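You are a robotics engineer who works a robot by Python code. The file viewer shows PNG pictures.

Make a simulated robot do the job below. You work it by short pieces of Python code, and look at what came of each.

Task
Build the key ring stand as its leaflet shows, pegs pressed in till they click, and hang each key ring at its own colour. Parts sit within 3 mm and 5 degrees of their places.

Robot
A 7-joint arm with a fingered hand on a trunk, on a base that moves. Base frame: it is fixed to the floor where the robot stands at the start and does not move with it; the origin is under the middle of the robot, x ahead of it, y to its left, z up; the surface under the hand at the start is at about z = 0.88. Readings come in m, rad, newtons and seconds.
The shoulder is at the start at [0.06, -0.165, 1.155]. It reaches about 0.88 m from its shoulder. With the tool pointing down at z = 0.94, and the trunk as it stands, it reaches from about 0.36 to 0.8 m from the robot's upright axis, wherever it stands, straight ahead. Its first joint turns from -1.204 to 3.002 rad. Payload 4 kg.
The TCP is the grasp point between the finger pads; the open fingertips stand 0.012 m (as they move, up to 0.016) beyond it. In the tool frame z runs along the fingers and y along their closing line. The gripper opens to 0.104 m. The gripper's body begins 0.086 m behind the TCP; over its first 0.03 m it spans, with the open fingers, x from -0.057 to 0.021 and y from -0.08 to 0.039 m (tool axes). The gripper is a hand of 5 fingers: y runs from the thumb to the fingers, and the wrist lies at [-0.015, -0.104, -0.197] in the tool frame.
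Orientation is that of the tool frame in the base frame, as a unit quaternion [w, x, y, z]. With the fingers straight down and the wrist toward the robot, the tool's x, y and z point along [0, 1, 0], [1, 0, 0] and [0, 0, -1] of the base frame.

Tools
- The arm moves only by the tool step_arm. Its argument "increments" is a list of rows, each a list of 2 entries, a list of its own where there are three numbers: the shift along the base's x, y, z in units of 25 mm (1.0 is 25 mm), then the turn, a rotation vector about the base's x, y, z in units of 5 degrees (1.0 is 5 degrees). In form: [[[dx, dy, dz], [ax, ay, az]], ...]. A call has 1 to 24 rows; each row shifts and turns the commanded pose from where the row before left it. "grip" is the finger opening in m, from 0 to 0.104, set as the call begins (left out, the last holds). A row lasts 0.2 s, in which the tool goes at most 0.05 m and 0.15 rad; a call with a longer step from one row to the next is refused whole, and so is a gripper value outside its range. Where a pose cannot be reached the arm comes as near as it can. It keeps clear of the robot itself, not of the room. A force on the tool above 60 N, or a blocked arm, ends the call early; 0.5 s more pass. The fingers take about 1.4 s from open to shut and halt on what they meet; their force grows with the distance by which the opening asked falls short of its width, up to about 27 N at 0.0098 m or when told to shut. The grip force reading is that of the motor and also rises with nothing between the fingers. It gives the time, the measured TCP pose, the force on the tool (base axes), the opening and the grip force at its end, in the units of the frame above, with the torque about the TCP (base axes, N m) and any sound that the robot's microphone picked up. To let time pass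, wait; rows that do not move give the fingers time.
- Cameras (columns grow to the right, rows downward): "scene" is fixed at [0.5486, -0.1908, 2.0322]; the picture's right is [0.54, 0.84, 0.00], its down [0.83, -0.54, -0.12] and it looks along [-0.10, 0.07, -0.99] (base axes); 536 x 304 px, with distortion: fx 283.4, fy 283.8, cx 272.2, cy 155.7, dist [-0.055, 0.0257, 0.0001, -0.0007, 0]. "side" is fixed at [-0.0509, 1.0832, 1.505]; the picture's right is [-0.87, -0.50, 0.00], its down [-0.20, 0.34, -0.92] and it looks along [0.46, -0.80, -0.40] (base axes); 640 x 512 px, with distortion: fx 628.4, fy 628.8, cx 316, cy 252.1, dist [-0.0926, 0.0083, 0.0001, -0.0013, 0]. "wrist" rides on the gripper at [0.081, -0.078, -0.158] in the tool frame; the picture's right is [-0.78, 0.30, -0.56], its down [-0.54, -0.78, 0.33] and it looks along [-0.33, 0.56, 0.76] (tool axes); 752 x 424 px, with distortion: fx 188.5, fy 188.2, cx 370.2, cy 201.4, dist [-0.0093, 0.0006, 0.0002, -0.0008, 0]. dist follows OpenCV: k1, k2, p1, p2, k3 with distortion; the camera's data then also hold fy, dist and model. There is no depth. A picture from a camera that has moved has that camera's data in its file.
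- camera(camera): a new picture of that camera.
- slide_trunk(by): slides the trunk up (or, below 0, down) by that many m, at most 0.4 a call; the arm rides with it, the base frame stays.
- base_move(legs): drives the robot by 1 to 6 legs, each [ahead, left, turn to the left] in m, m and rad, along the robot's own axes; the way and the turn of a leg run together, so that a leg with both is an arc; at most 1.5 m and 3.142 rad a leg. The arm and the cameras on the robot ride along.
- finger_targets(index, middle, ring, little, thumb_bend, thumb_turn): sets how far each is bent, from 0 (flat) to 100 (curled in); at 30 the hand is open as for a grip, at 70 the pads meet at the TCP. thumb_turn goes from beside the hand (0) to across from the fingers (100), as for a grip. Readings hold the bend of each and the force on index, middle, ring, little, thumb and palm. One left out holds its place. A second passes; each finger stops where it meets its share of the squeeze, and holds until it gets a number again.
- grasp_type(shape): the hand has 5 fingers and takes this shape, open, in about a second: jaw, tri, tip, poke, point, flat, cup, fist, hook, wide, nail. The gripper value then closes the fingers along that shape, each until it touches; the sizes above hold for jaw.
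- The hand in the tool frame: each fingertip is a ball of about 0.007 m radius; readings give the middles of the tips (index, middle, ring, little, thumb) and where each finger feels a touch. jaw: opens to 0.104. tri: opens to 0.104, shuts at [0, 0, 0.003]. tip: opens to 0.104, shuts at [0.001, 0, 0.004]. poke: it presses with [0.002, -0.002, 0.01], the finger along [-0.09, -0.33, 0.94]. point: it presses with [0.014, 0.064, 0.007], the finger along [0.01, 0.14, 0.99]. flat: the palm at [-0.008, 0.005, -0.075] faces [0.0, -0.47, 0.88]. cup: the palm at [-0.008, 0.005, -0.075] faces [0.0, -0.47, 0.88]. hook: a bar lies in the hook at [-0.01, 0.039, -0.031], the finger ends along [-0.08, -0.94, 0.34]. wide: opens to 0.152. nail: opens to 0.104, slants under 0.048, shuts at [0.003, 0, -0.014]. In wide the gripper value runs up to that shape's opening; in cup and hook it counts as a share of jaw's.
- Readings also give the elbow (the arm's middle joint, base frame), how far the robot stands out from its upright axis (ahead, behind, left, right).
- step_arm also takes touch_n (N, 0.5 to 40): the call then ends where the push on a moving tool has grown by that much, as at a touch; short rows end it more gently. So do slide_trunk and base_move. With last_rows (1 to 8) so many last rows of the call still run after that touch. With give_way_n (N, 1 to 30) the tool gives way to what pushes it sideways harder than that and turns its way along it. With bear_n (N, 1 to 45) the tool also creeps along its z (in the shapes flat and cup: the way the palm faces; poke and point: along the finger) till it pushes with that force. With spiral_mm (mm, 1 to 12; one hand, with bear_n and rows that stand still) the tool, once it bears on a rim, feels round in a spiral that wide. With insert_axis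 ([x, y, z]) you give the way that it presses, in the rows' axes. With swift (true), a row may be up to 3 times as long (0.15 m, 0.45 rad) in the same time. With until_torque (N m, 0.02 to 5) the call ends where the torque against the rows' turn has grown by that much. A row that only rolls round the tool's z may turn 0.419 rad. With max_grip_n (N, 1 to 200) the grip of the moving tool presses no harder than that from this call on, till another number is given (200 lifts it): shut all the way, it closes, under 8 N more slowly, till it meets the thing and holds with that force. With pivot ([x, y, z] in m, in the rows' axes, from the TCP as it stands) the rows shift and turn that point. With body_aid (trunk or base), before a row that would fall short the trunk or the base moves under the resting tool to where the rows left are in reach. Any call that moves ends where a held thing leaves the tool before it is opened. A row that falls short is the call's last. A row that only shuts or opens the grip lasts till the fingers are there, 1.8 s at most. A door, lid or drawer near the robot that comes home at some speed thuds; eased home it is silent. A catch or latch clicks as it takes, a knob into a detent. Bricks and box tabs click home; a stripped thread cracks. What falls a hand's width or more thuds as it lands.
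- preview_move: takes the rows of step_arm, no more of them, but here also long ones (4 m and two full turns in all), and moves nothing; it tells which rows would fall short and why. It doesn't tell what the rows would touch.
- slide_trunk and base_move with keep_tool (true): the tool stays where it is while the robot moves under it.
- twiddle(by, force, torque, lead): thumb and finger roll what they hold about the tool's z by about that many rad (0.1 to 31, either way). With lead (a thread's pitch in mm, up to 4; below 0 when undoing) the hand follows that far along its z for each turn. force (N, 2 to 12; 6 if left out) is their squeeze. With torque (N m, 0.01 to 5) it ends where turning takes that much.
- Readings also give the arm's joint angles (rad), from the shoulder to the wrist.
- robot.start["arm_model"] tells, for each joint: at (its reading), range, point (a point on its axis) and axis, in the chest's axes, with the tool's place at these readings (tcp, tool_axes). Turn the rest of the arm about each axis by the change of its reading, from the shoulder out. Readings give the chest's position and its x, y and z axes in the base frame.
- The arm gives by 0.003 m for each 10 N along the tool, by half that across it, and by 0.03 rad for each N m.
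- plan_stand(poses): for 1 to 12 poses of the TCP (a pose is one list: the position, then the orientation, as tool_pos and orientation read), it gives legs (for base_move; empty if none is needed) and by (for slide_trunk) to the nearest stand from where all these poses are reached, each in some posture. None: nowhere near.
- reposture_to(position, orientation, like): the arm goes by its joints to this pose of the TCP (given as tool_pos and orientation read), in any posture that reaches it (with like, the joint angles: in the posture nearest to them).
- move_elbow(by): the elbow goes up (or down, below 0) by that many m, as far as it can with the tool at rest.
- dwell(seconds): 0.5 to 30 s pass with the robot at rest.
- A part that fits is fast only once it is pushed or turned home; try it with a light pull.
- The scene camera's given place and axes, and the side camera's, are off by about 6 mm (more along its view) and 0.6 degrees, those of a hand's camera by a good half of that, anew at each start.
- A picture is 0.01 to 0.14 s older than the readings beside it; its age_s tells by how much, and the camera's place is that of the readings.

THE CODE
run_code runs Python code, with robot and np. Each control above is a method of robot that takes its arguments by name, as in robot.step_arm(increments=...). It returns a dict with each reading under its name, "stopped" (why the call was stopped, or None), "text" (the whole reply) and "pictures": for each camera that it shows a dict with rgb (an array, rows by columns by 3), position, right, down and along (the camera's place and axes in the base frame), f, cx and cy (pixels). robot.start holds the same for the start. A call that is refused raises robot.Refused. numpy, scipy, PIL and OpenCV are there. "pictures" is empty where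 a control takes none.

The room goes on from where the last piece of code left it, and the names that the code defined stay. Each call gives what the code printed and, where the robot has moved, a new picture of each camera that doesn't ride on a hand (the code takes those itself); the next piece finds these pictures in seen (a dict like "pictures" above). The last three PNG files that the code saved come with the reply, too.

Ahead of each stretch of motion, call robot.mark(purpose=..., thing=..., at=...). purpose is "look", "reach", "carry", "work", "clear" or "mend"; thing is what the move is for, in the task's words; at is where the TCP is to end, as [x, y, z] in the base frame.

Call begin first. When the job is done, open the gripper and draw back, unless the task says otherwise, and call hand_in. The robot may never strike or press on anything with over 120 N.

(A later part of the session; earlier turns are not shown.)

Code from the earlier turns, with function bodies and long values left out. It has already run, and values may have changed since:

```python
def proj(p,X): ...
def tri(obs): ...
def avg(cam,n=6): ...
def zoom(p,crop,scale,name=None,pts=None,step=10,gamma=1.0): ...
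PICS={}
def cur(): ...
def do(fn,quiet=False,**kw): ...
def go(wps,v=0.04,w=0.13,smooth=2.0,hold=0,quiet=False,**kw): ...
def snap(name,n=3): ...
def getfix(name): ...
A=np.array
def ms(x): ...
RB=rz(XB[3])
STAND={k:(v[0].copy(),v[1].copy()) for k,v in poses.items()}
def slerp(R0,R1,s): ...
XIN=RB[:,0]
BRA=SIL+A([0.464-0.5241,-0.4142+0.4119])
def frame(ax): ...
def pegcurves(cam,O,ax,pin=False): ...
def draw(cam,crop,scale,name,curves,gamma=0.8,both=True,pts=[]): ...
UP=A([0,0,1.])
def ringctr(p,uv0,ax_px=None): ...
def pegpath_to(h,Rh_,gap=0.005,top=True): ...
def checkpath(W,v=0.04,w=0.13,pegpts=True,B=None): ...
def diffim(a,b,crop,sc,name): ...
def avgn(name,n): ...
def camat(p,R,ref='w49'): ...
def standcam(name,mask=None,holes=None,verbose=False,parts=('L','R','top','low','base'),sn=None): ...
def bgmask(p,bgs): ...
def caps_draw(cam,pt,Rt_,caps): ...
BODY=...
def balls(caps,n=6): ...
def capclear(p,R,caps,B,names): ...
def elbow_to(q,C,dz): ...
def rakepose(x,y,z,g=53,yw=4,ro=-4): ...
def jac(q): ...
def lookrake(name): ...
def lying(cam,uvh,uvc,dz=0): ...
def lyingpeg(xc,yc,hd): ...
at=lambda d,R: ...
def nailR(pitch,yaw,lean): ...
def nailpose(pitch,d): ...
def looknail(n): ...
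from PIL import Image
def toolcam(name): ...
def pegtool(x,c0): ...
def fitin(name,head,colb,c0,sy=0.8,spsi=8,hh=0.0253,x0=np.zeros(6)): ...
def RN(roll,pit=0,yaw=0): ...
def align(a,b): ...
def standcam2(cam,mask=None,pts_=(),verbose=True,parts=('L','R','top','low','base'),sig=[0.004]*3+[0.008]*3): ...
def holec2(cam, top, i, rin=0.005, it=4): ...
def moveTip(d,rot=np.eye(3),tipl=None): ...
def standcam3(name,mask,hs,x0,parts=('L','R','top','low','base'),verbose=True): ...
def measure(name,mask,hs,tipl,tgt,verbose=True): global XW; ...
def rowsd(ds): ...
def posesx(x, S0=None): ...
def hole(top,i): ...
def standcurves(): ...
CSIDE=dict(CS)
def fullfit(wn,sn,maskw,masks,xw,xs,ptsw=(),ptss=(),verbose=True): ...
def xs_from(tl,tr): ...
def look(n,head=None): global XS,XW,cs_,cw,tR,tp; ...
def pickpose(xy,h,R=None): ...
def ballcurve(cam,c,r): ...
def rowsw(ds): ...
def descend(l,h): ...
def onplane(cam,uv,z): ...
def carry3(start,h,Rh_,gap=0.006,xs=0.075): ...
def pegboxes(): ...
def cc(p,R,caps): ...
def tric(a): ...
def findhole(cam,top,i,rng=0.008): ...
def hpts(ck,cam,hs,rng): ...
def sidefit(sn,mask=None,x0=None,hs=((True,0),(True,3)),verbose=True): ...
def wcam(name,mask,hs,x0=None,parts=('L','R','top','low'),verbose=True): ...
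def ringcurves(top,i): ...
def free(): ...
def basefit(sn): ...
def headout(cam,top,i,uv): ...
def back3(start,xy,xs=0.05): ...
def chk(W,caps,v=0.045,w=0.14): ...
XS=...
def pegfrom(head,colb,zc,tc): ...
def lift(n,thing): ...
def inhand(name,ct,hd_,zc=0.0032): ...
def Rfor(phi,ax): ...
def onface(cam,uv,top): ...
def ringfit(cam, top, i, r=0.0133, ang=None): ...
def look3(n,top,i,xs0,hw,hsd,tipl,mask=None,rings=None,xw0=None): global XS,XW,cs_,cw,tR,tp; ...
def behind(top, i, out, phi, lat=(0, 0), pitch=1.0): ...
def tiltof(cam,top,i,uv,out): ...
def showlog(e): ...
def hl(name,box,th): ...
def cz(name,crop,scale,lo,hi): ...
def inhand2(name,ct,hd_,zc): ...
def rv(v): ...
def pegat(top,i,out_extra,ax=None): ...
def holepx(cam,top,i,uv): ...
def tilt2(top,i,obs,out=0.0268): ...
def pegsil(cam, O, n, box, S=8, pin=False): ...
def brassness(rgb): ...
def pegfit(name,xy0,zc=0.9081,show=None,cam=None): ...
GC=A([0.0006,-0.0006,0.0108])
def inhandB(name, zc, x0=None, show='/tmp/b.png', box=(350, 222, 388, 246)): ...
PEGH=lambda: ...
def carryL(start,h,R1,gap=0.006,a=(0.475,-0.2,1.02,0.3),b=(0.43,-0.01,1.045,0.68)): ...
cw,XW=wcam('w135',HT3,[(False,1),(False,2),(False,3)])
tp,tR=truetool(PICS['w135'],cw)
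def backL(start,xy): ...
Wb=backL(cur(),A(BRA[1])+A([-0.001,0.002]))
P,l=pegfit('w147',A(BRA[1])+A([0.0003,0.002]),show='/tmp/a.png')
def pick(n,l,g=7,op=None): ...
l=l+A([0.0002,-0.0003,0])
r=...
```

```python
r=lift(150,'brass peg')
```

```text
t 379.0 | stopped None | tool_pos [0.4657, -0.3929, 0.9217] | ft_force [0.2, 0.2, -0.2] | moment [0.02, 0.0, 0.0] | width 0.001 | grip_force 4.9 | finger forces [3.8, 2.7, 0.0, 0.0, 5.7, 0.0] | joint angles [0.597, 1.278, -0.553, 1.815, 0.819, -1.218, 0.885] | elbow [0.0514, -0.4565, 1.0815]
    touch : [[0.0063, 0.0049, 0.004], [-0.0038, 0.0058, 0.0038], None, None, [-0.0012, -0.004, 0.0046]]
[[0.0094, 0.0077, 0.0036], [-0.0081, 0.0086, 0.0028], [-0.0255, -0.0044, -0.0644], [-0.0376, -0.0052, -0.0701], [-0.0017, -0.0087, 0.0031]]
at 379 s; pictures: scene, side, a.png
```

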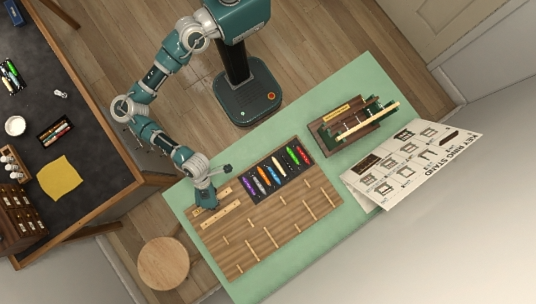

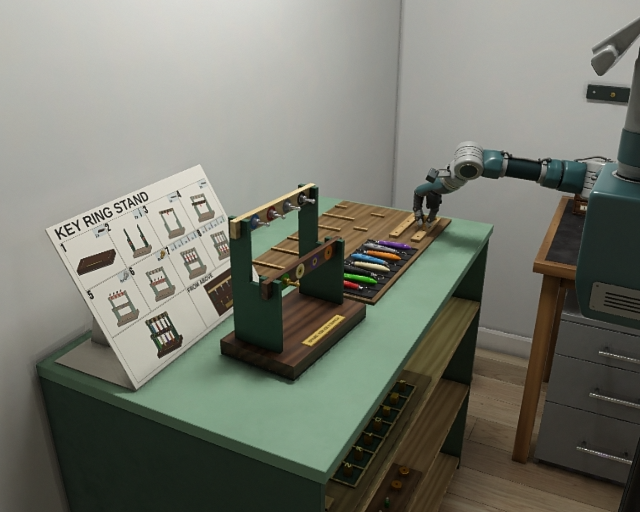

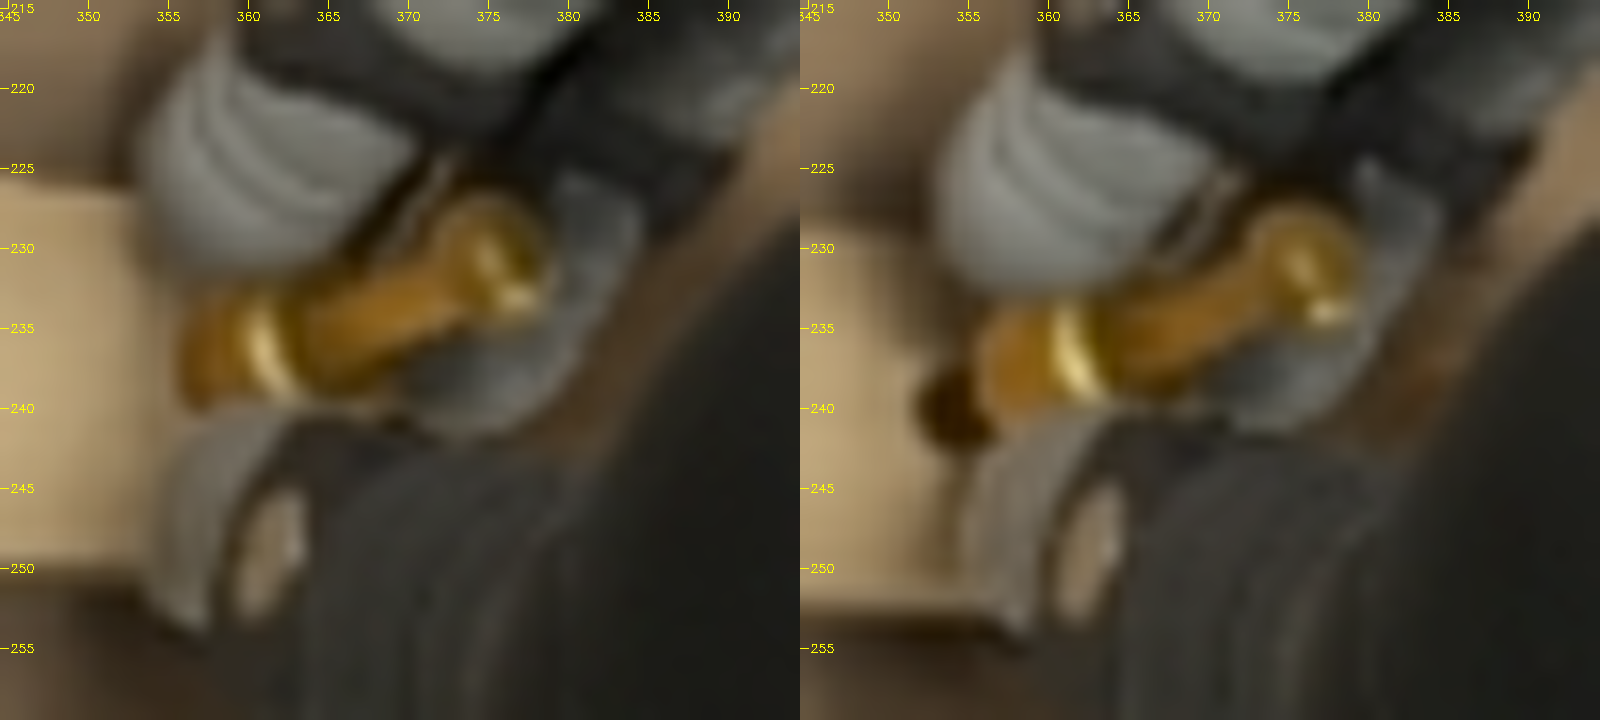

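```python
c,ax,TT=inhand2('w150',(365.3,236.2),(375.8,231.2),0.0023)
tc=toolcam('w150'); draw(tc,(348,218,388,250),18,'/tmp/c.png',pegcurves(tc,c+ax*0.0083,-ax,True),gamma=0.7)
PICS['s150']=getfix('s'); XS0=sidefit('s150',hs=free())
R1=Rfor(-85,ax)
W=carryL(cur(),hole(False,1)+A([0.002,-0.002,-0.001]),R1,gap=0.005)
oo,cl=chk(W,BODY+tric(0.012)+PEGH())
if oo[1]<0.002 and oo[2]>0.05 and min(cl)>2:
    robot.mark(purpose='carry',thing='brass peg',at=[float(x) for x in np.round(W[-1][0],4)])
    r=go(W,v=0.05,w=0.145)
    print(r['fingertips'])
    snap('w151',8); PICS['s151']=getfix('s')
    XW=A([-0.002,0.003,0,0,-0.002,0]); LW=[(False,2),(False,3)]; LS=[(False,2),(False,3)]
    rel=look3(151,False,1,XS0,LW,LS,TT)
    draw(cw,(340,214,390,256),15,'/tmp/b.png',ringcurves(False,1)+pegcurves(cw,tp+tR@(c+ax*0.0083),-tR@ax,True),gamma=0.7)
    print('axis',np.round(RB.T@tR@ax,3))
```

```text
collar top [ 0.4 -0.8  2.3] axis [-0.026 -0.065  0.998] tip [-0.  -1.8 17.8]
pt res [[-0.1, -0.09], [0.01, 0.07], [-0.25, 0.03]]
{('s', 'L'): (133, 0.22), ('s', 'R'): (105, 0.16), ('s', 'top'): (91, 0.12), ('s', 'low'): (87, 0.16)}
tilts [ 0.9 -1.8  1.7  0.3] top [-0.1  0.4 -0.3 -0.  -6.  -0.8] low [-1.  -0.1 -0.  -2.1 -6.8 -0.5]
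24 err 0.0001 margin 0.08 [0.044 0.101 0.101] [ 1.12  0.25 -1.53  1.99 -0.4  -1.04 -0.03] elbow [ 0.278 -0.201  1.016]
[29.0, 46.3, 65.4, 79.9, 94.0, 108.2, 119.4, 125.7, 129.5, 133.6, 113.4, 87.2, 67.0, 51.4, 32.6, 23.8, 30.3, 46.1, 43.6, 39.3, 31.5, 18.6, 7.7, 3.8]
t 383.9 | stopped None | tool_pos [0.4474, 0.2279, 1.0314] | ft_force [-0.4, 0.6, -0.3] | moment [-0.03, 0.05, 0.01] | width 0.0 | grip_force 6.7 | finger forces [7.6, 4.7, 0.1, 0.1, 6.6, 0.0] | joint angles [1.121, 0.253, -1.517, 2.005, -0.396, -1.04, -0.042] | elbow [0.2789, -0.2, 1.011]
    touch : [[0.0057, 0.0064, 0.0051], [-0.005, 0.0062, 0.0049], None, None, [-0.0001, -0.0026, 0.0032]]
   err mm [-0.6 -1.2 -1. ] deg [-0.07 -0.11  0.1 ]
[[0.0091, 0.0078, 0.0043], [-0.0088, 0.0076, 0.0039], [-0.0249, -0.0038, -0.0646], [-0.0376, -0.0052, -0.0701], [-0.0004, -0.0079, 0.0027]]
pt res [[-0.01, -0.02], [0.0, 0.05], [-0.02, -0.0], [0.15, 0.07]]
{('w', 'L'): (109, 0.08), ('w', 'R'): (191, 0.2), ('w', 'top'): (96, 0.11), ('w', 'low'): (114, 0.08), ('w', 'base'): (94, 0.19), ('s', 'L'): (138, 0.18), ('s', 'R'): (67, 0.16), ('s', 'top'): (91, 0.09), ('s', 'low'): (62, 0.1), ('s', 'base'): (59, 0.2)}
cam [-2.6  2.5 -0.  -0.9 -1.1 -0.8] tilts [-0.1 -0.2  0.8  3. ] top [-0.7  0.1 -0.  -1.3 -3.3 -2.1] low [-0.9 -0.4 -0.2 -1.   2.3 -1.7]
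tip rel [-6.3 -0.5 -1.6]
axis [1.    0.001 0.003]
at 384 s; pictures: scene, side, a.png, c.png, b.png
```

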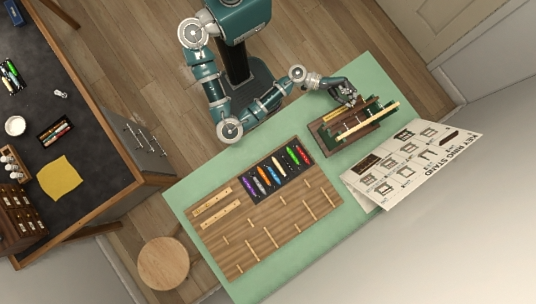

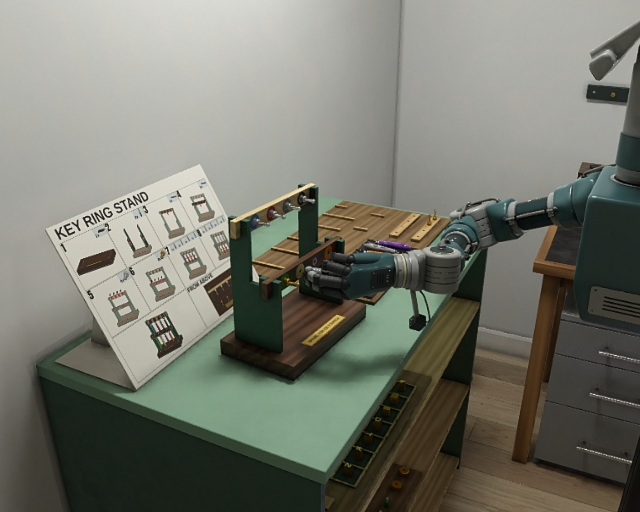

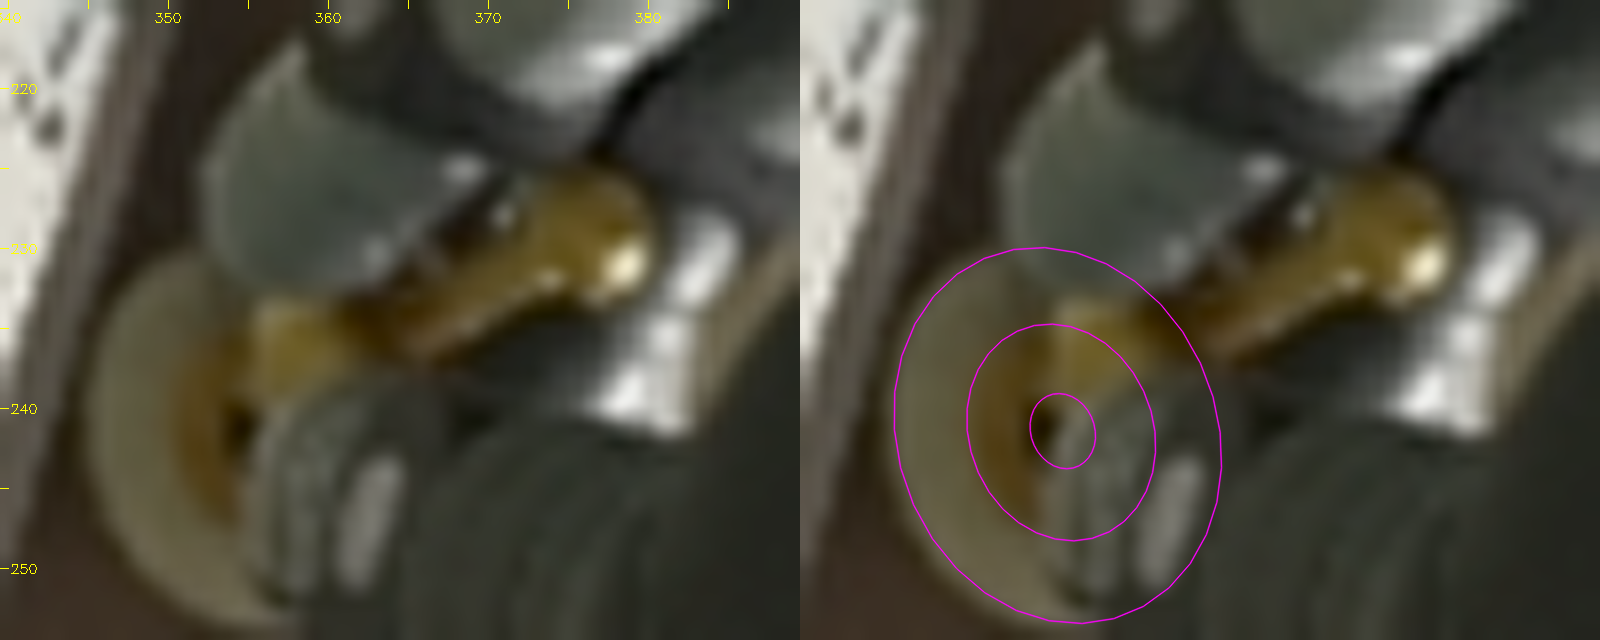

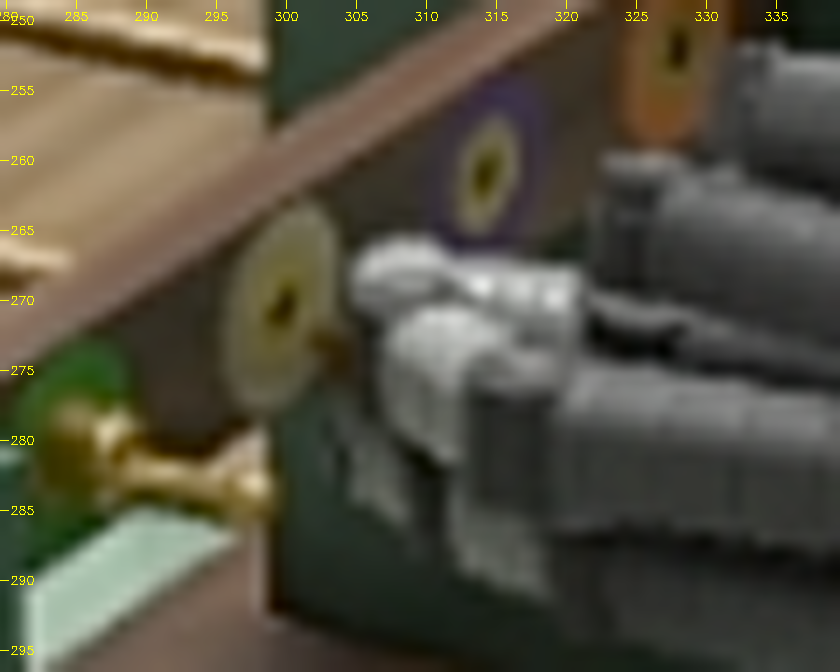

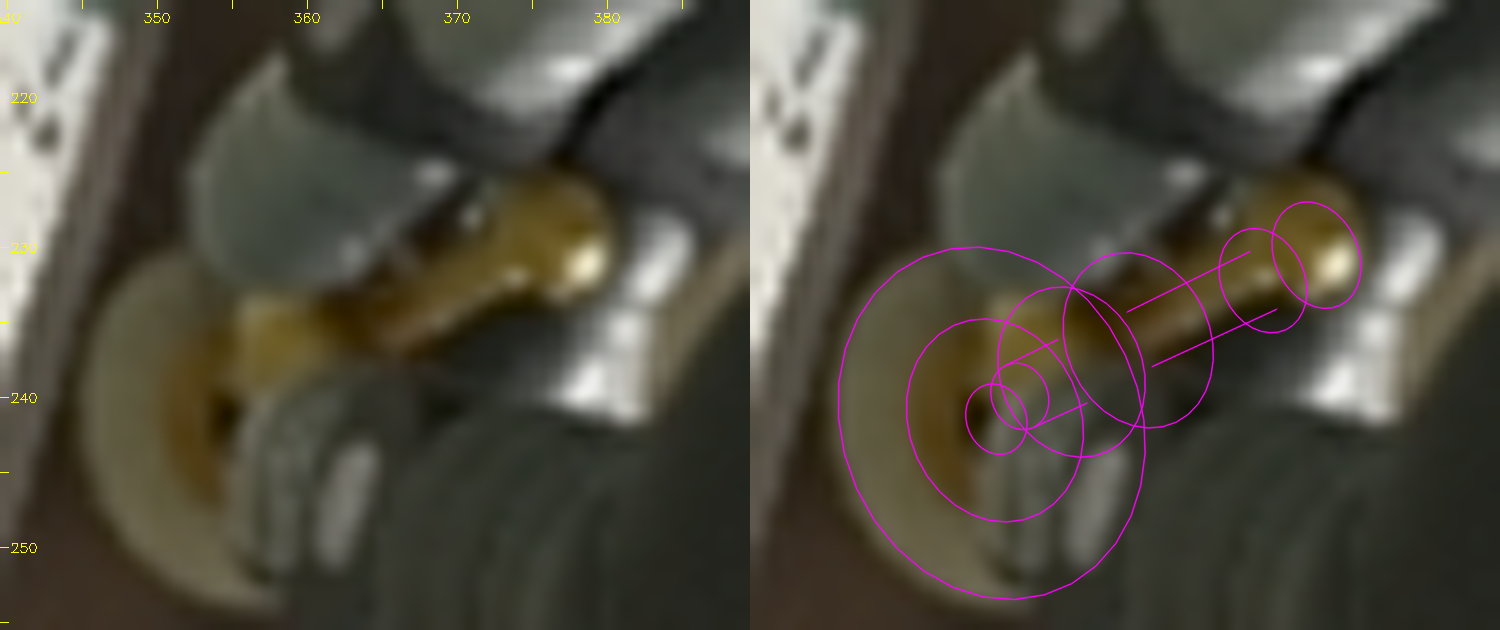

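```python
s_=dict(CSIDE); s_['rgb']=avg('side',14)['rgb']
c,ax,TT=inhand2('w151',(364.9,236.1),(376.2,229.3),0.0027)
def both(name,top,i,c,ax):
    cv=pegcurves(cw,tp+tR@(c+ax*0.0083),-tR@ax,True)
    draw(cw,(345,217,388,253),17,'/tmp/b.png',ringcurves(top,i)+cv,gamma=0.7)
    u=np.round(proj(s_,hole(top,i))).astype(int)
    draw(s_,(u[0]-7,u[1]-9,u[0]+19,u[1]+13),28,'/tmp/c.png',ringcurves(top,i)+cv,gamma=0.7)
    T=tp+tR@(c+ax*0.0155); print('tip rel',np.round(RB.T@(T-hole(top,i))*1000,1),'axis',np.round(RB.T@tR@ax,3),'side px',np.round(proj(s_,T),1))
both('w151',False,1,c,ax)
```

```text
collar top [ 0.6 -0.7  2.7] axis [-0.004 -0.19   0.982] tip [ 0.6 -3.6 17.9]
tip rel [-6.  -2.3 -2.4] axis [ 0.992 -0.122 -0.03 ] side px [303.3 272.1]
at 384 s; pictures: b.png, c.png
```

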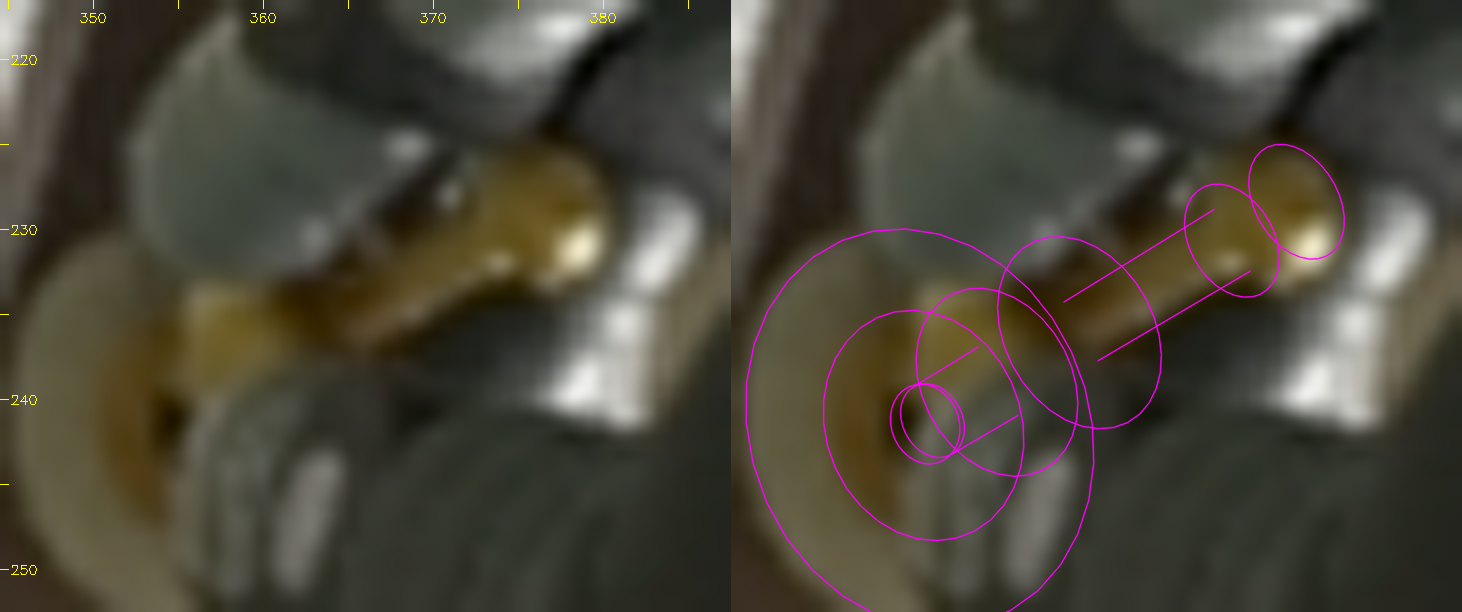

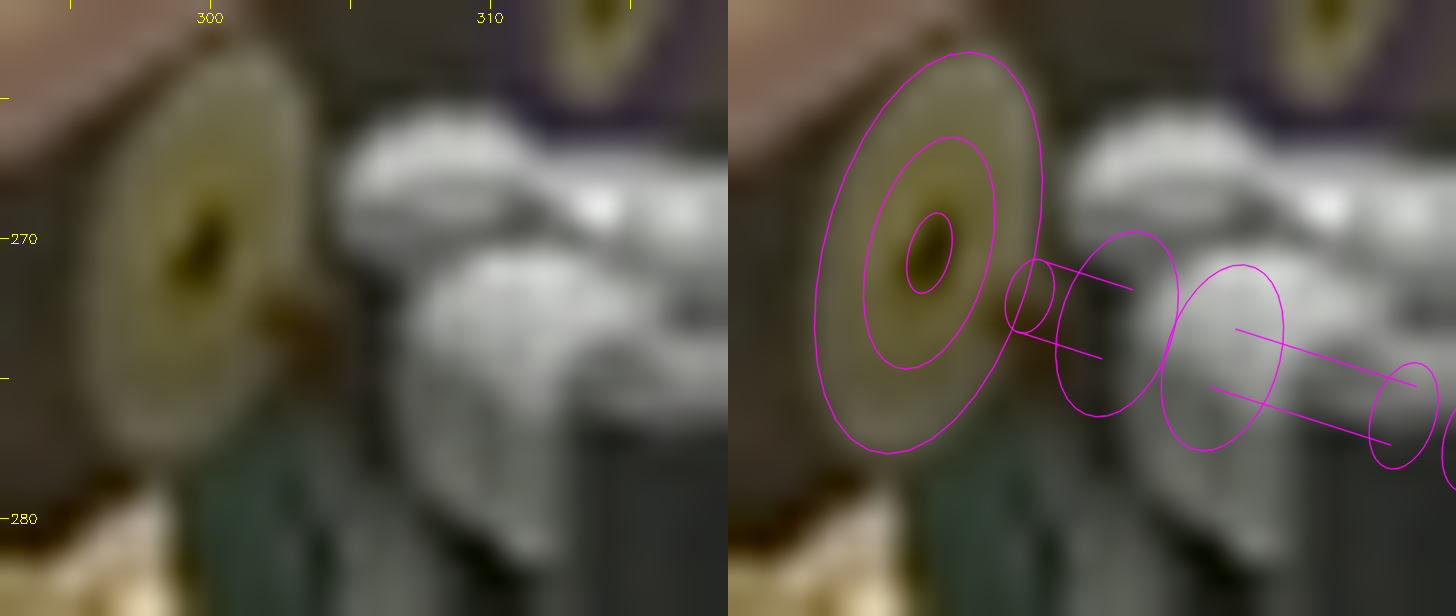

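```python
c,ax,TT=inhand2('w151',(364.4,235.5),(376.1,229.4),0.0034)
both('w151',False,1,c,ax)
```

```text
collar top [ 1.1 -0.1  3.4] axis [ 0.035 -0.168  0.985] tip [ 1.6 -2.7 18.7]
tip rel [-5.3 -1.2 -3.4] axis [ 0.993 -0.097 -0.066] side px [302.6 272.7]
at 384 s; pictures: b.png, c.png
```

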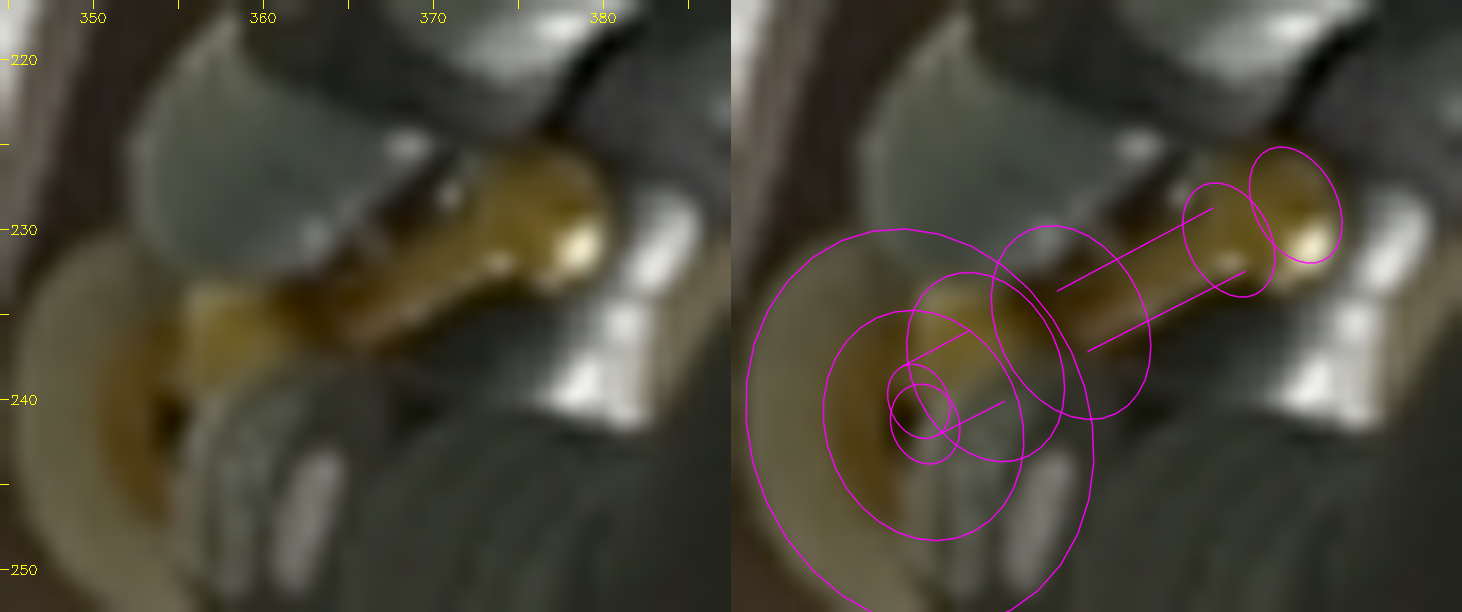

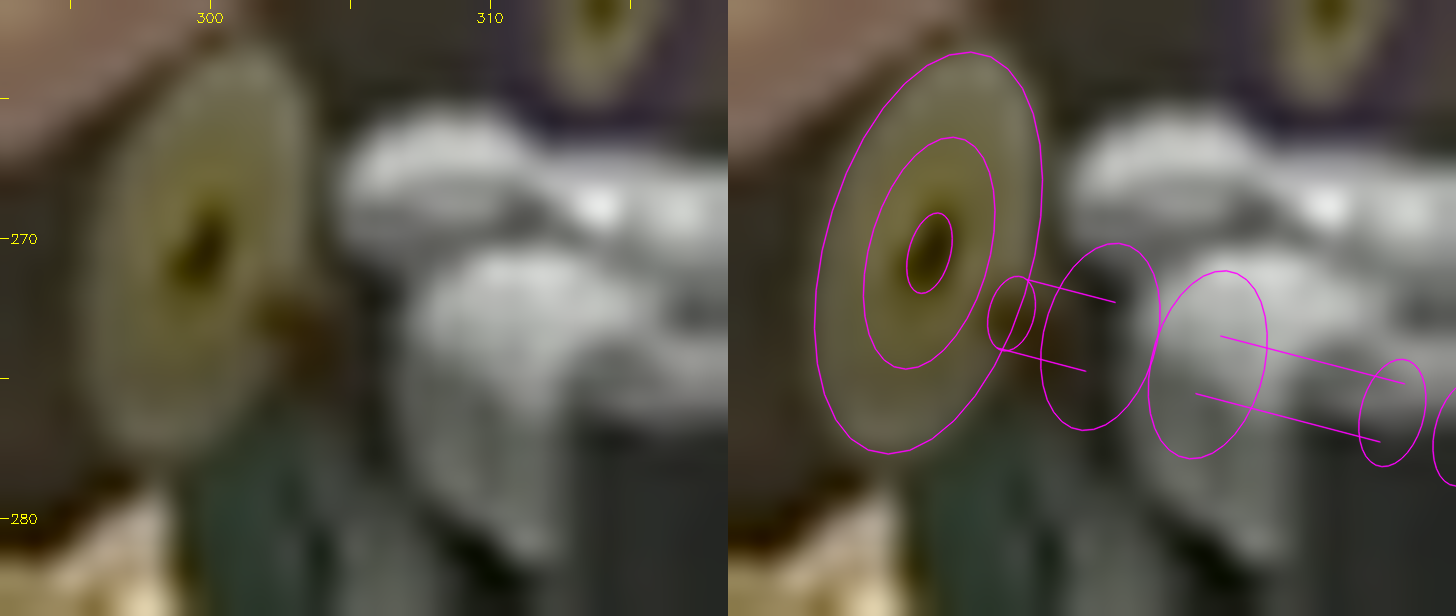

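```python
c,ax,TT=inhand2('w151',(364.5,235.6),(376.1,229.4),0.0033)
rel=RB.T@(tp+tR@TT-hole(False,1)); nn=-STAND['low'][1][:,2]
w_=moveTip(A([-1.5e-3,-0.6e-3,0])-rel,align(tR@ax,nn))
_=chk([w_],BODY+tric(0.011),v=0.01,w=0.05)
robot.mark(purpose='work',thing='brass peg',at=[float(x) for x in np.round(w_[0]+XIN*0.012,4)])
r=go([w_],v=0.01,w=0.05,max_grip_n=5)
print(r['fingertips'])
snap('w152',8); PICS['s152']=getfix('s'); s_=dict(CSIDE); s_['rgb']=avg('side',12)['rgb']
rel=look3(152,False,1,XS,LW,LS,TT)
both('w152',False,1,c,ax)
```

```text
collar top [ 1.  -0.2  3.3] axis [ 0.026 -0.169  0.985] tip [ 1.4 -2.8 18.6]
5 err 0.0001 margin 0.51 [0.038 0.085 0.157] [ 1.13  0.32 -1.52  2.   -0.45 -0.88 -0.  ] elbow [ 0.275 -0.222  1.016]
[9.5, 8.3, 6.6, 5.4, 5.0]
t 385.1 | stopped None | tool_pos [0.451, 0.2279, 1.0365] | ft_force [-0.5, 0.4, -0.6] | moment [-0.01, 0.03, -0.01] | width 0.0 | grip_force 5.0 | finger forces [6.8, 3.6, 0.0, 0.0, 5.3, 0.1] | joint angles [1.126, 0.312, -1.524, 2.0, -0.452, -0.887, -0.01] | elbow [0.2752, -0.2212, 1.0122]
    touch : [[0.0062, 0.0062, 0.0048], [-0.005, 0.0052, 0.0057], None, None, [0.0002, -0.0031, 0.0043]]
   err mm [-1.1 -1.  -1.5] deg [-0.02  0.04 -0.17]
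[[0.0091, 0.0078, 0.0043], [-0.0093, 0.0075, 0.0036], [-0.0253, -0.0035, -0.0636], [-0.0376, -0.0052, -0.0701], [-0.0004, -0.0079, 0.0027]]
pt res [[-0.03, -0.09], [0.04, 0.08], [-0.07, 0.07], [0.03, 0.09], [0.07, -0.09]]
{('w', 'L'): (112, 0.07), ('w', 'R'): (159, 0.23), ('w', 'top'): (82, 0.11), ('w', 'low'): (111, 0.1), ('w', 'base'): (93, 0.15), ('s', 'L'): (138, 0.19), ('s', 'R'): (75, 0.13), ('s', 'top'): (91, 0.1), ('s', 'low'): (68, 0.1), ('s', 'base'): (62, 0.21)}
cam [-1.9  2.2  0.8 -1.4 -1.1  1.9] tilts [-1.1  0.4 -0.8  2.7] top [ -0.4   0.   -0.1  -1.3 -17.9  -1.3] low [-0.3 -0.2 -0.3 -1.1 -1.7 -3.6]
tip rel [-2.3 -0.5  0.4]
tip rel [-2.3 -0.5  0.4] axis [ 1.    -0.004 -0.005] side px [300.6 270.5]
at 386 s; pictures: scene, side, a.png, b.png, c.png
```

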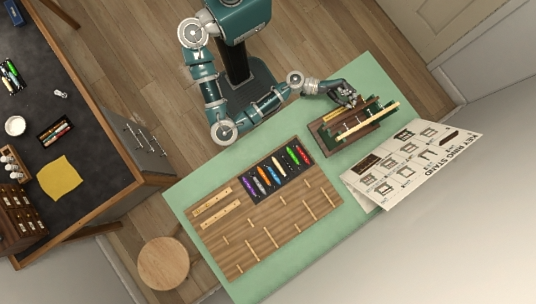

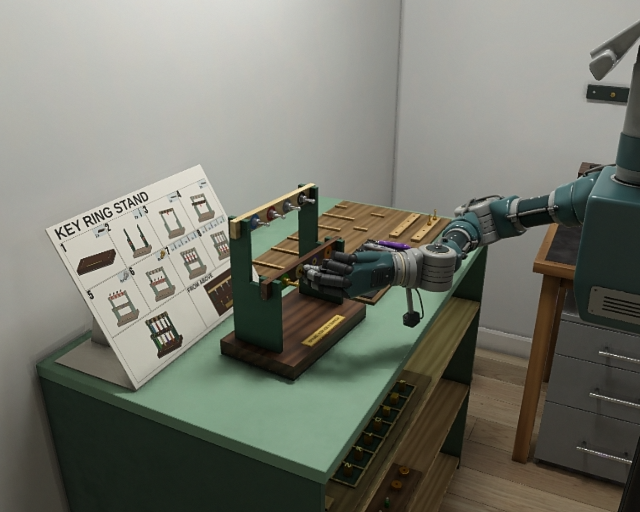

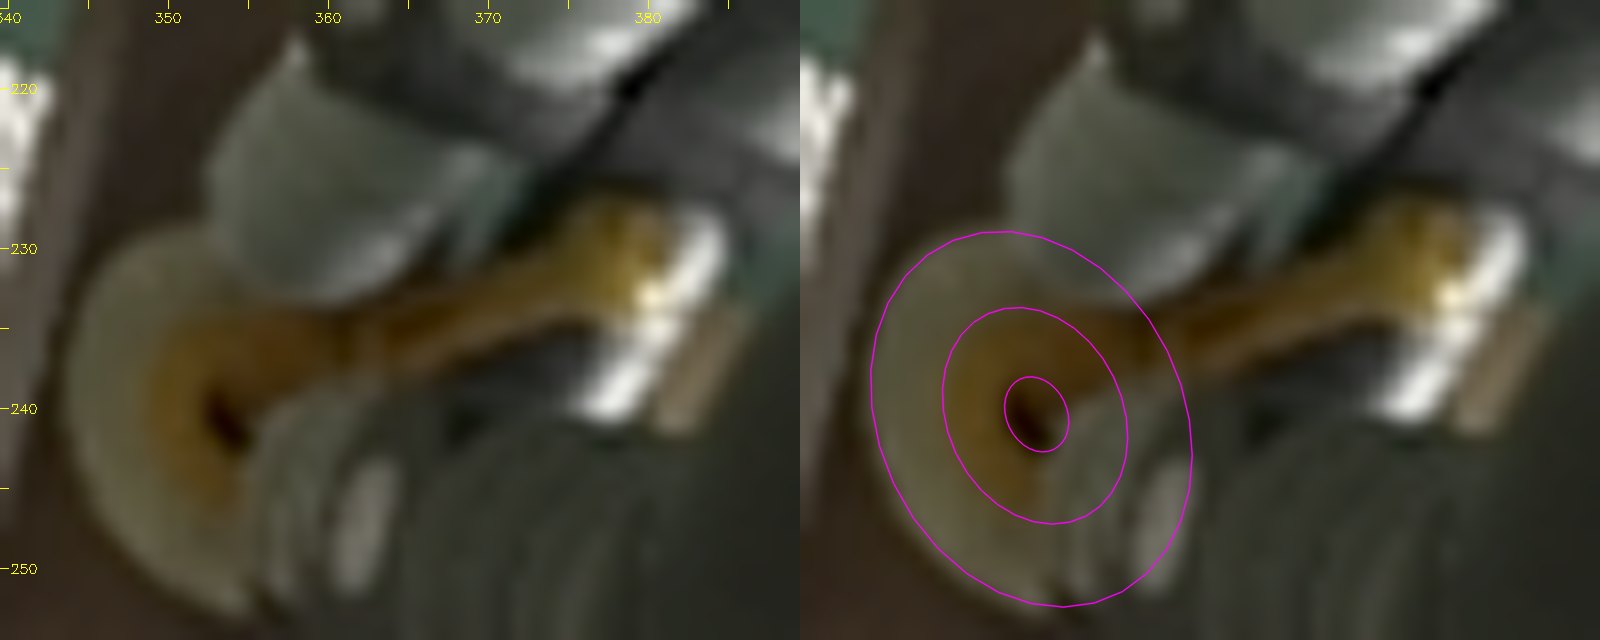

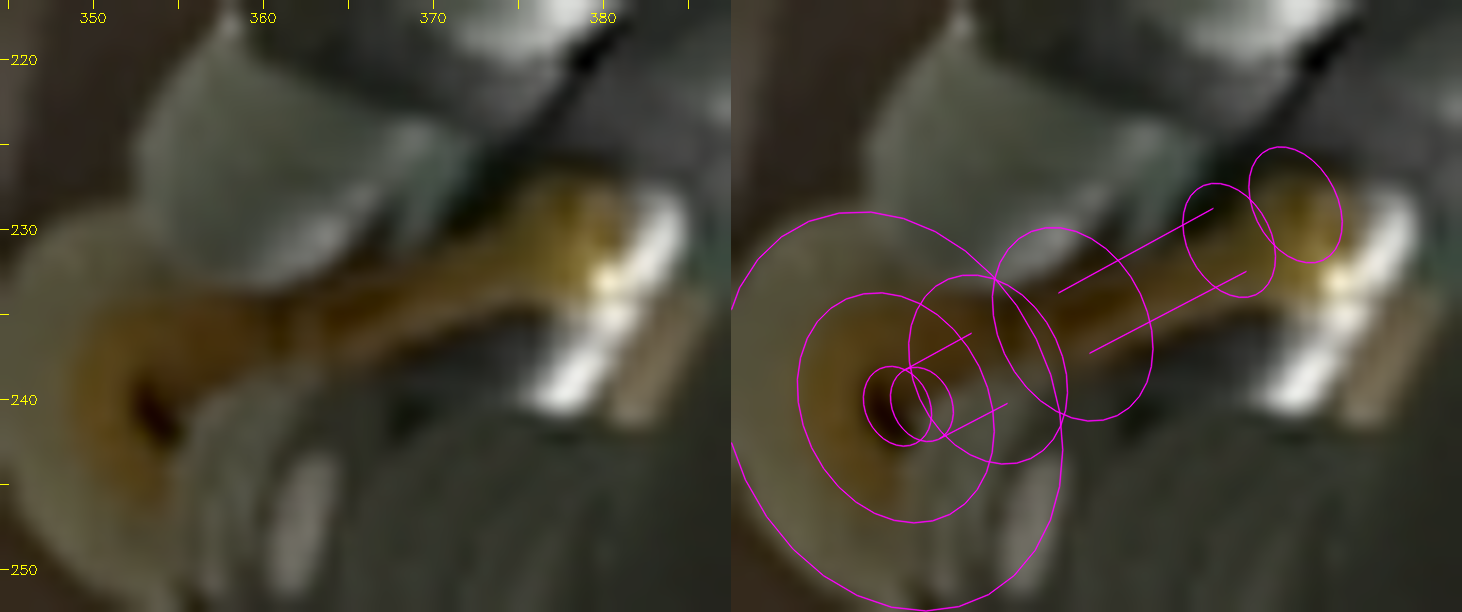

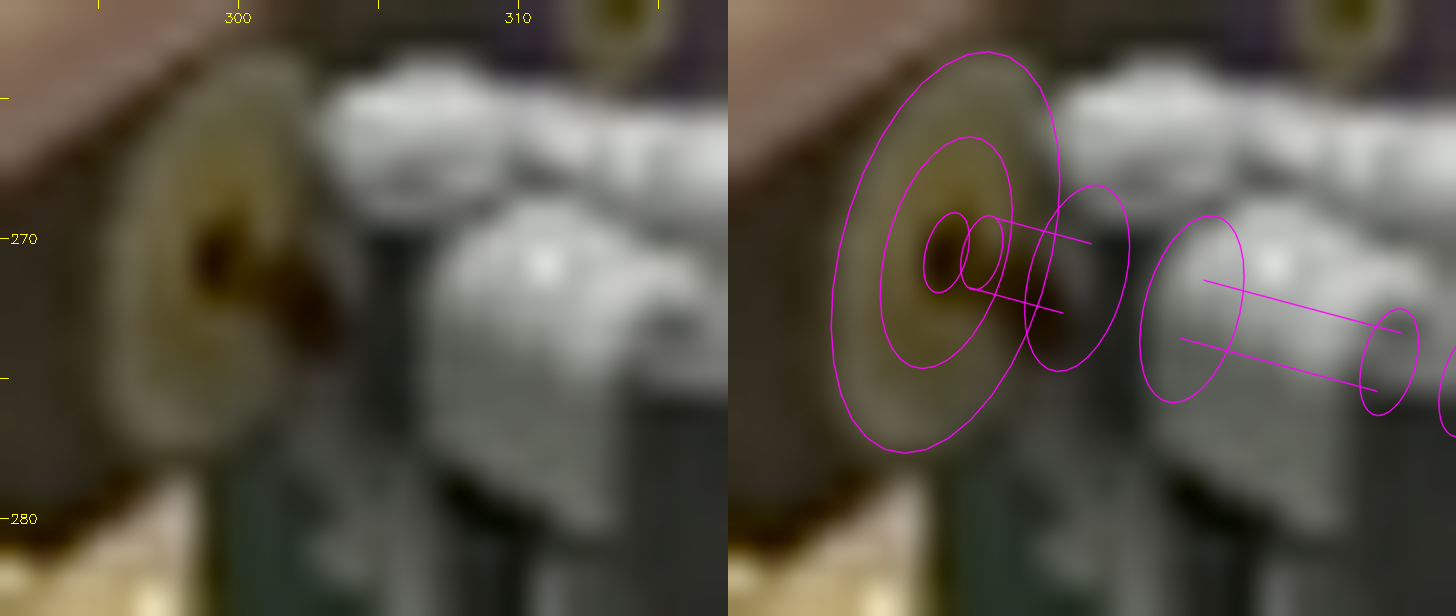

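```python
c,ax,TT=inhand2('w152',(364.2,235.9),(377.8,230.8),0.0038)
both('w152',False,1,c,ax)
```

```text
collar top [ 0.9 -0.4  3.8] axis [ 0.173 -0.192  0.966] tip [ 3.6 -3.4 18.8]
tip rel [-2.  -0.8 -1.9] axis [ 0.988 -0.016 -0.154] side px [300.5 271.6]
at 386 s; pictures: b.png, c.png
```

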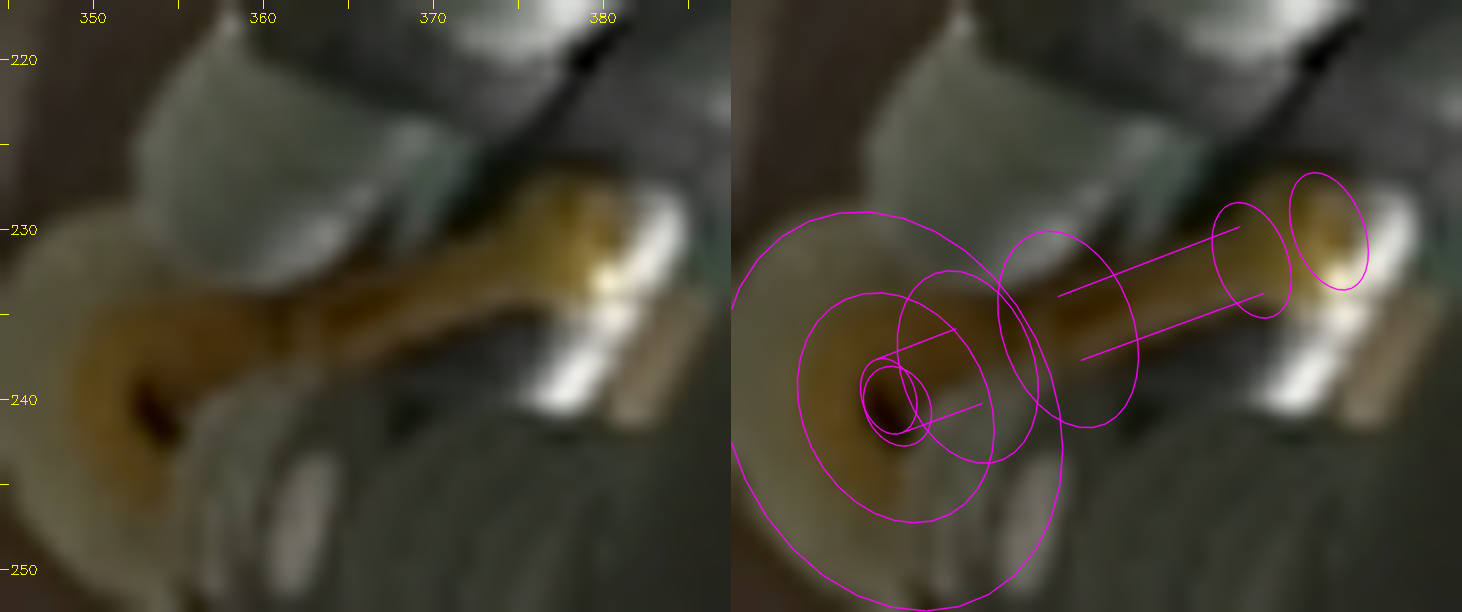

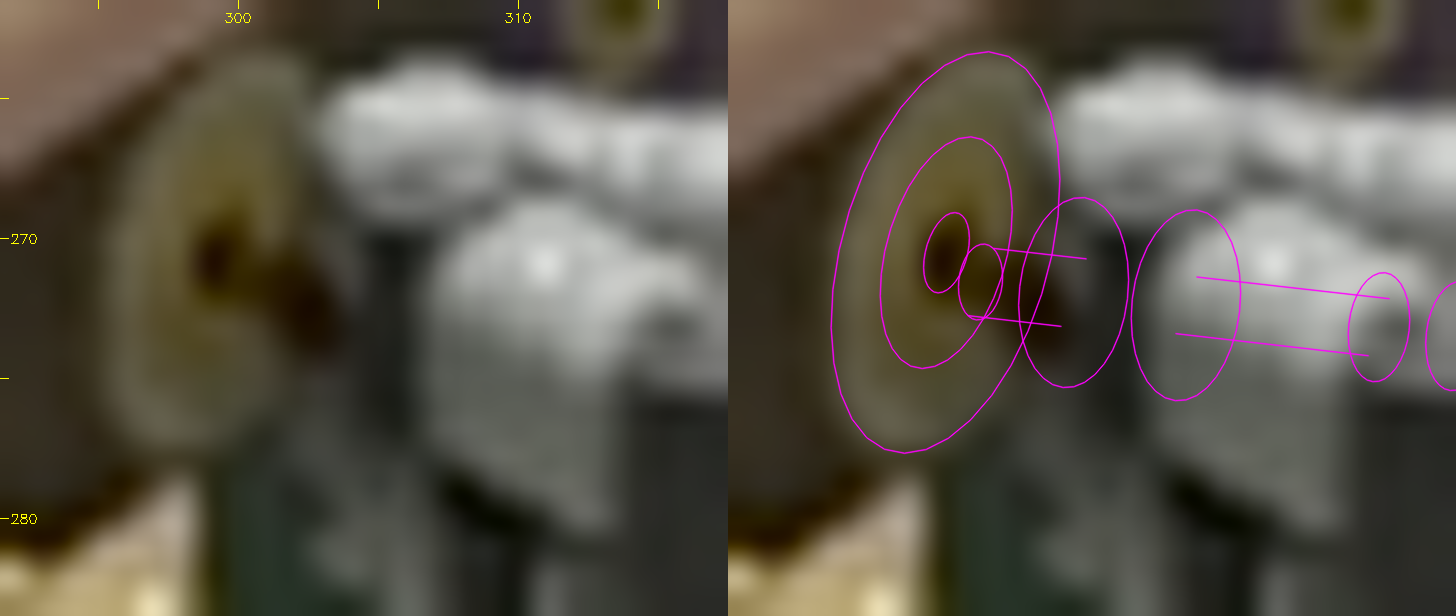

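```python
X=tri([(cw,(355.3,239.0)),(s_,(300.5,271.1))]); X=X[0] if isinstance(X,tuple) else X
print('tip',np.round(RB.T@(X-hole(False,1))*1000,1))
r=do('step_arm',increments=rowsd([[2.8,0.0,1.7],[1.0,0,0.15]]+[[1.15,0,0.66]]*4+[[1.0,0,0]]*5),touch_n=4.0)
print(r.get('heard'),r['fingertips'])
snap('w153',8); PICS['s153']=getfix('s'); s_=dict(CSIDE); s_['rgb']=avg('side',12)['rgb']
rel=look3(153,False,1,xs_from(0.033,0.028),LW,LS,TT)
both('w153',False,1,c,ax)
```

```text
tip [-2.7  0.4 -0.5]
t 388.0 | stopped stopped in row 10: the force on the tool changed by as much as was asked; the commanded pose now lies on the row's line, as far along as the tool got | tool_pos [0.4583, 0.2272, 1.039] | ft_force [-2.0, 0.2, 0.5] | moment [0.0, 0.0, 0.03] | width 0.0 | grip_force 5.2 | finger forces [6.1, 3.1, 0.1, 0.1, 5.3, 0.1] | joint angles [1.148, 0.316, -1.525, 1.983, -0.442, -0.869, 0.009] | elbow [0.2785, -0.2205, 1.0259]
    touch : [[0.0061, 0.0044, 0.0043], [-0.005, 0.0052, 0.0057], None, None, [0.0004, -0.0027, 0.0028]]
    stopped in row 10 : the force on the tool changed by as much as was asked; the commanded pose now lies on the row's line, as far along as the tool got
None [[0.0086, 0.0083, 0.0053], [-0.0089, 0.0078, 0.0032], [-0.0253, -0.0035, -0.0636], [-0.0376, -0.0052, -0.0701], [-0.0004, -0.0079, 0.0027]]
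pt res [[-0.02, -0.03], [0.0, -0.09], [-0.05, 0.04], [-0.02, -0.03]]
{('w', 'L'): (103, 0.1), ('w', 'R'): (136, 0.29), ('w', 'top'): (103, 0.14), ('w', 'low'): (112, 0.09), ('w', 'base'): (94, 0.29), ('s', 'L'): (142, 0.18), ('s', 'R'): (69, 0.25), ('s', 'top'): (93, 0.08), ('s', 'low'): (66, 0.13), ('s', 'base'): (63, 0.23)}
cam [-2.8  1.5  0.5 -2.4 -3.3 -0.7] tilts [31.3 28.6 -4.6  0.2] top [ 6.6  0.4  0.9 -2.1 13.5 -7.4] low [ 4.1  0.2  2.7 -1.2 30.2 -4. ]
tip rel [ 0.8 -1.5 -0.7]
tip rel [ 0.8 -1.5 -0.7] axis [ 0.988 -0.018 -0.152] side px [297.2 268.5]
at 388 s; pictures: scene, side, a.png, b.png, c.png
```

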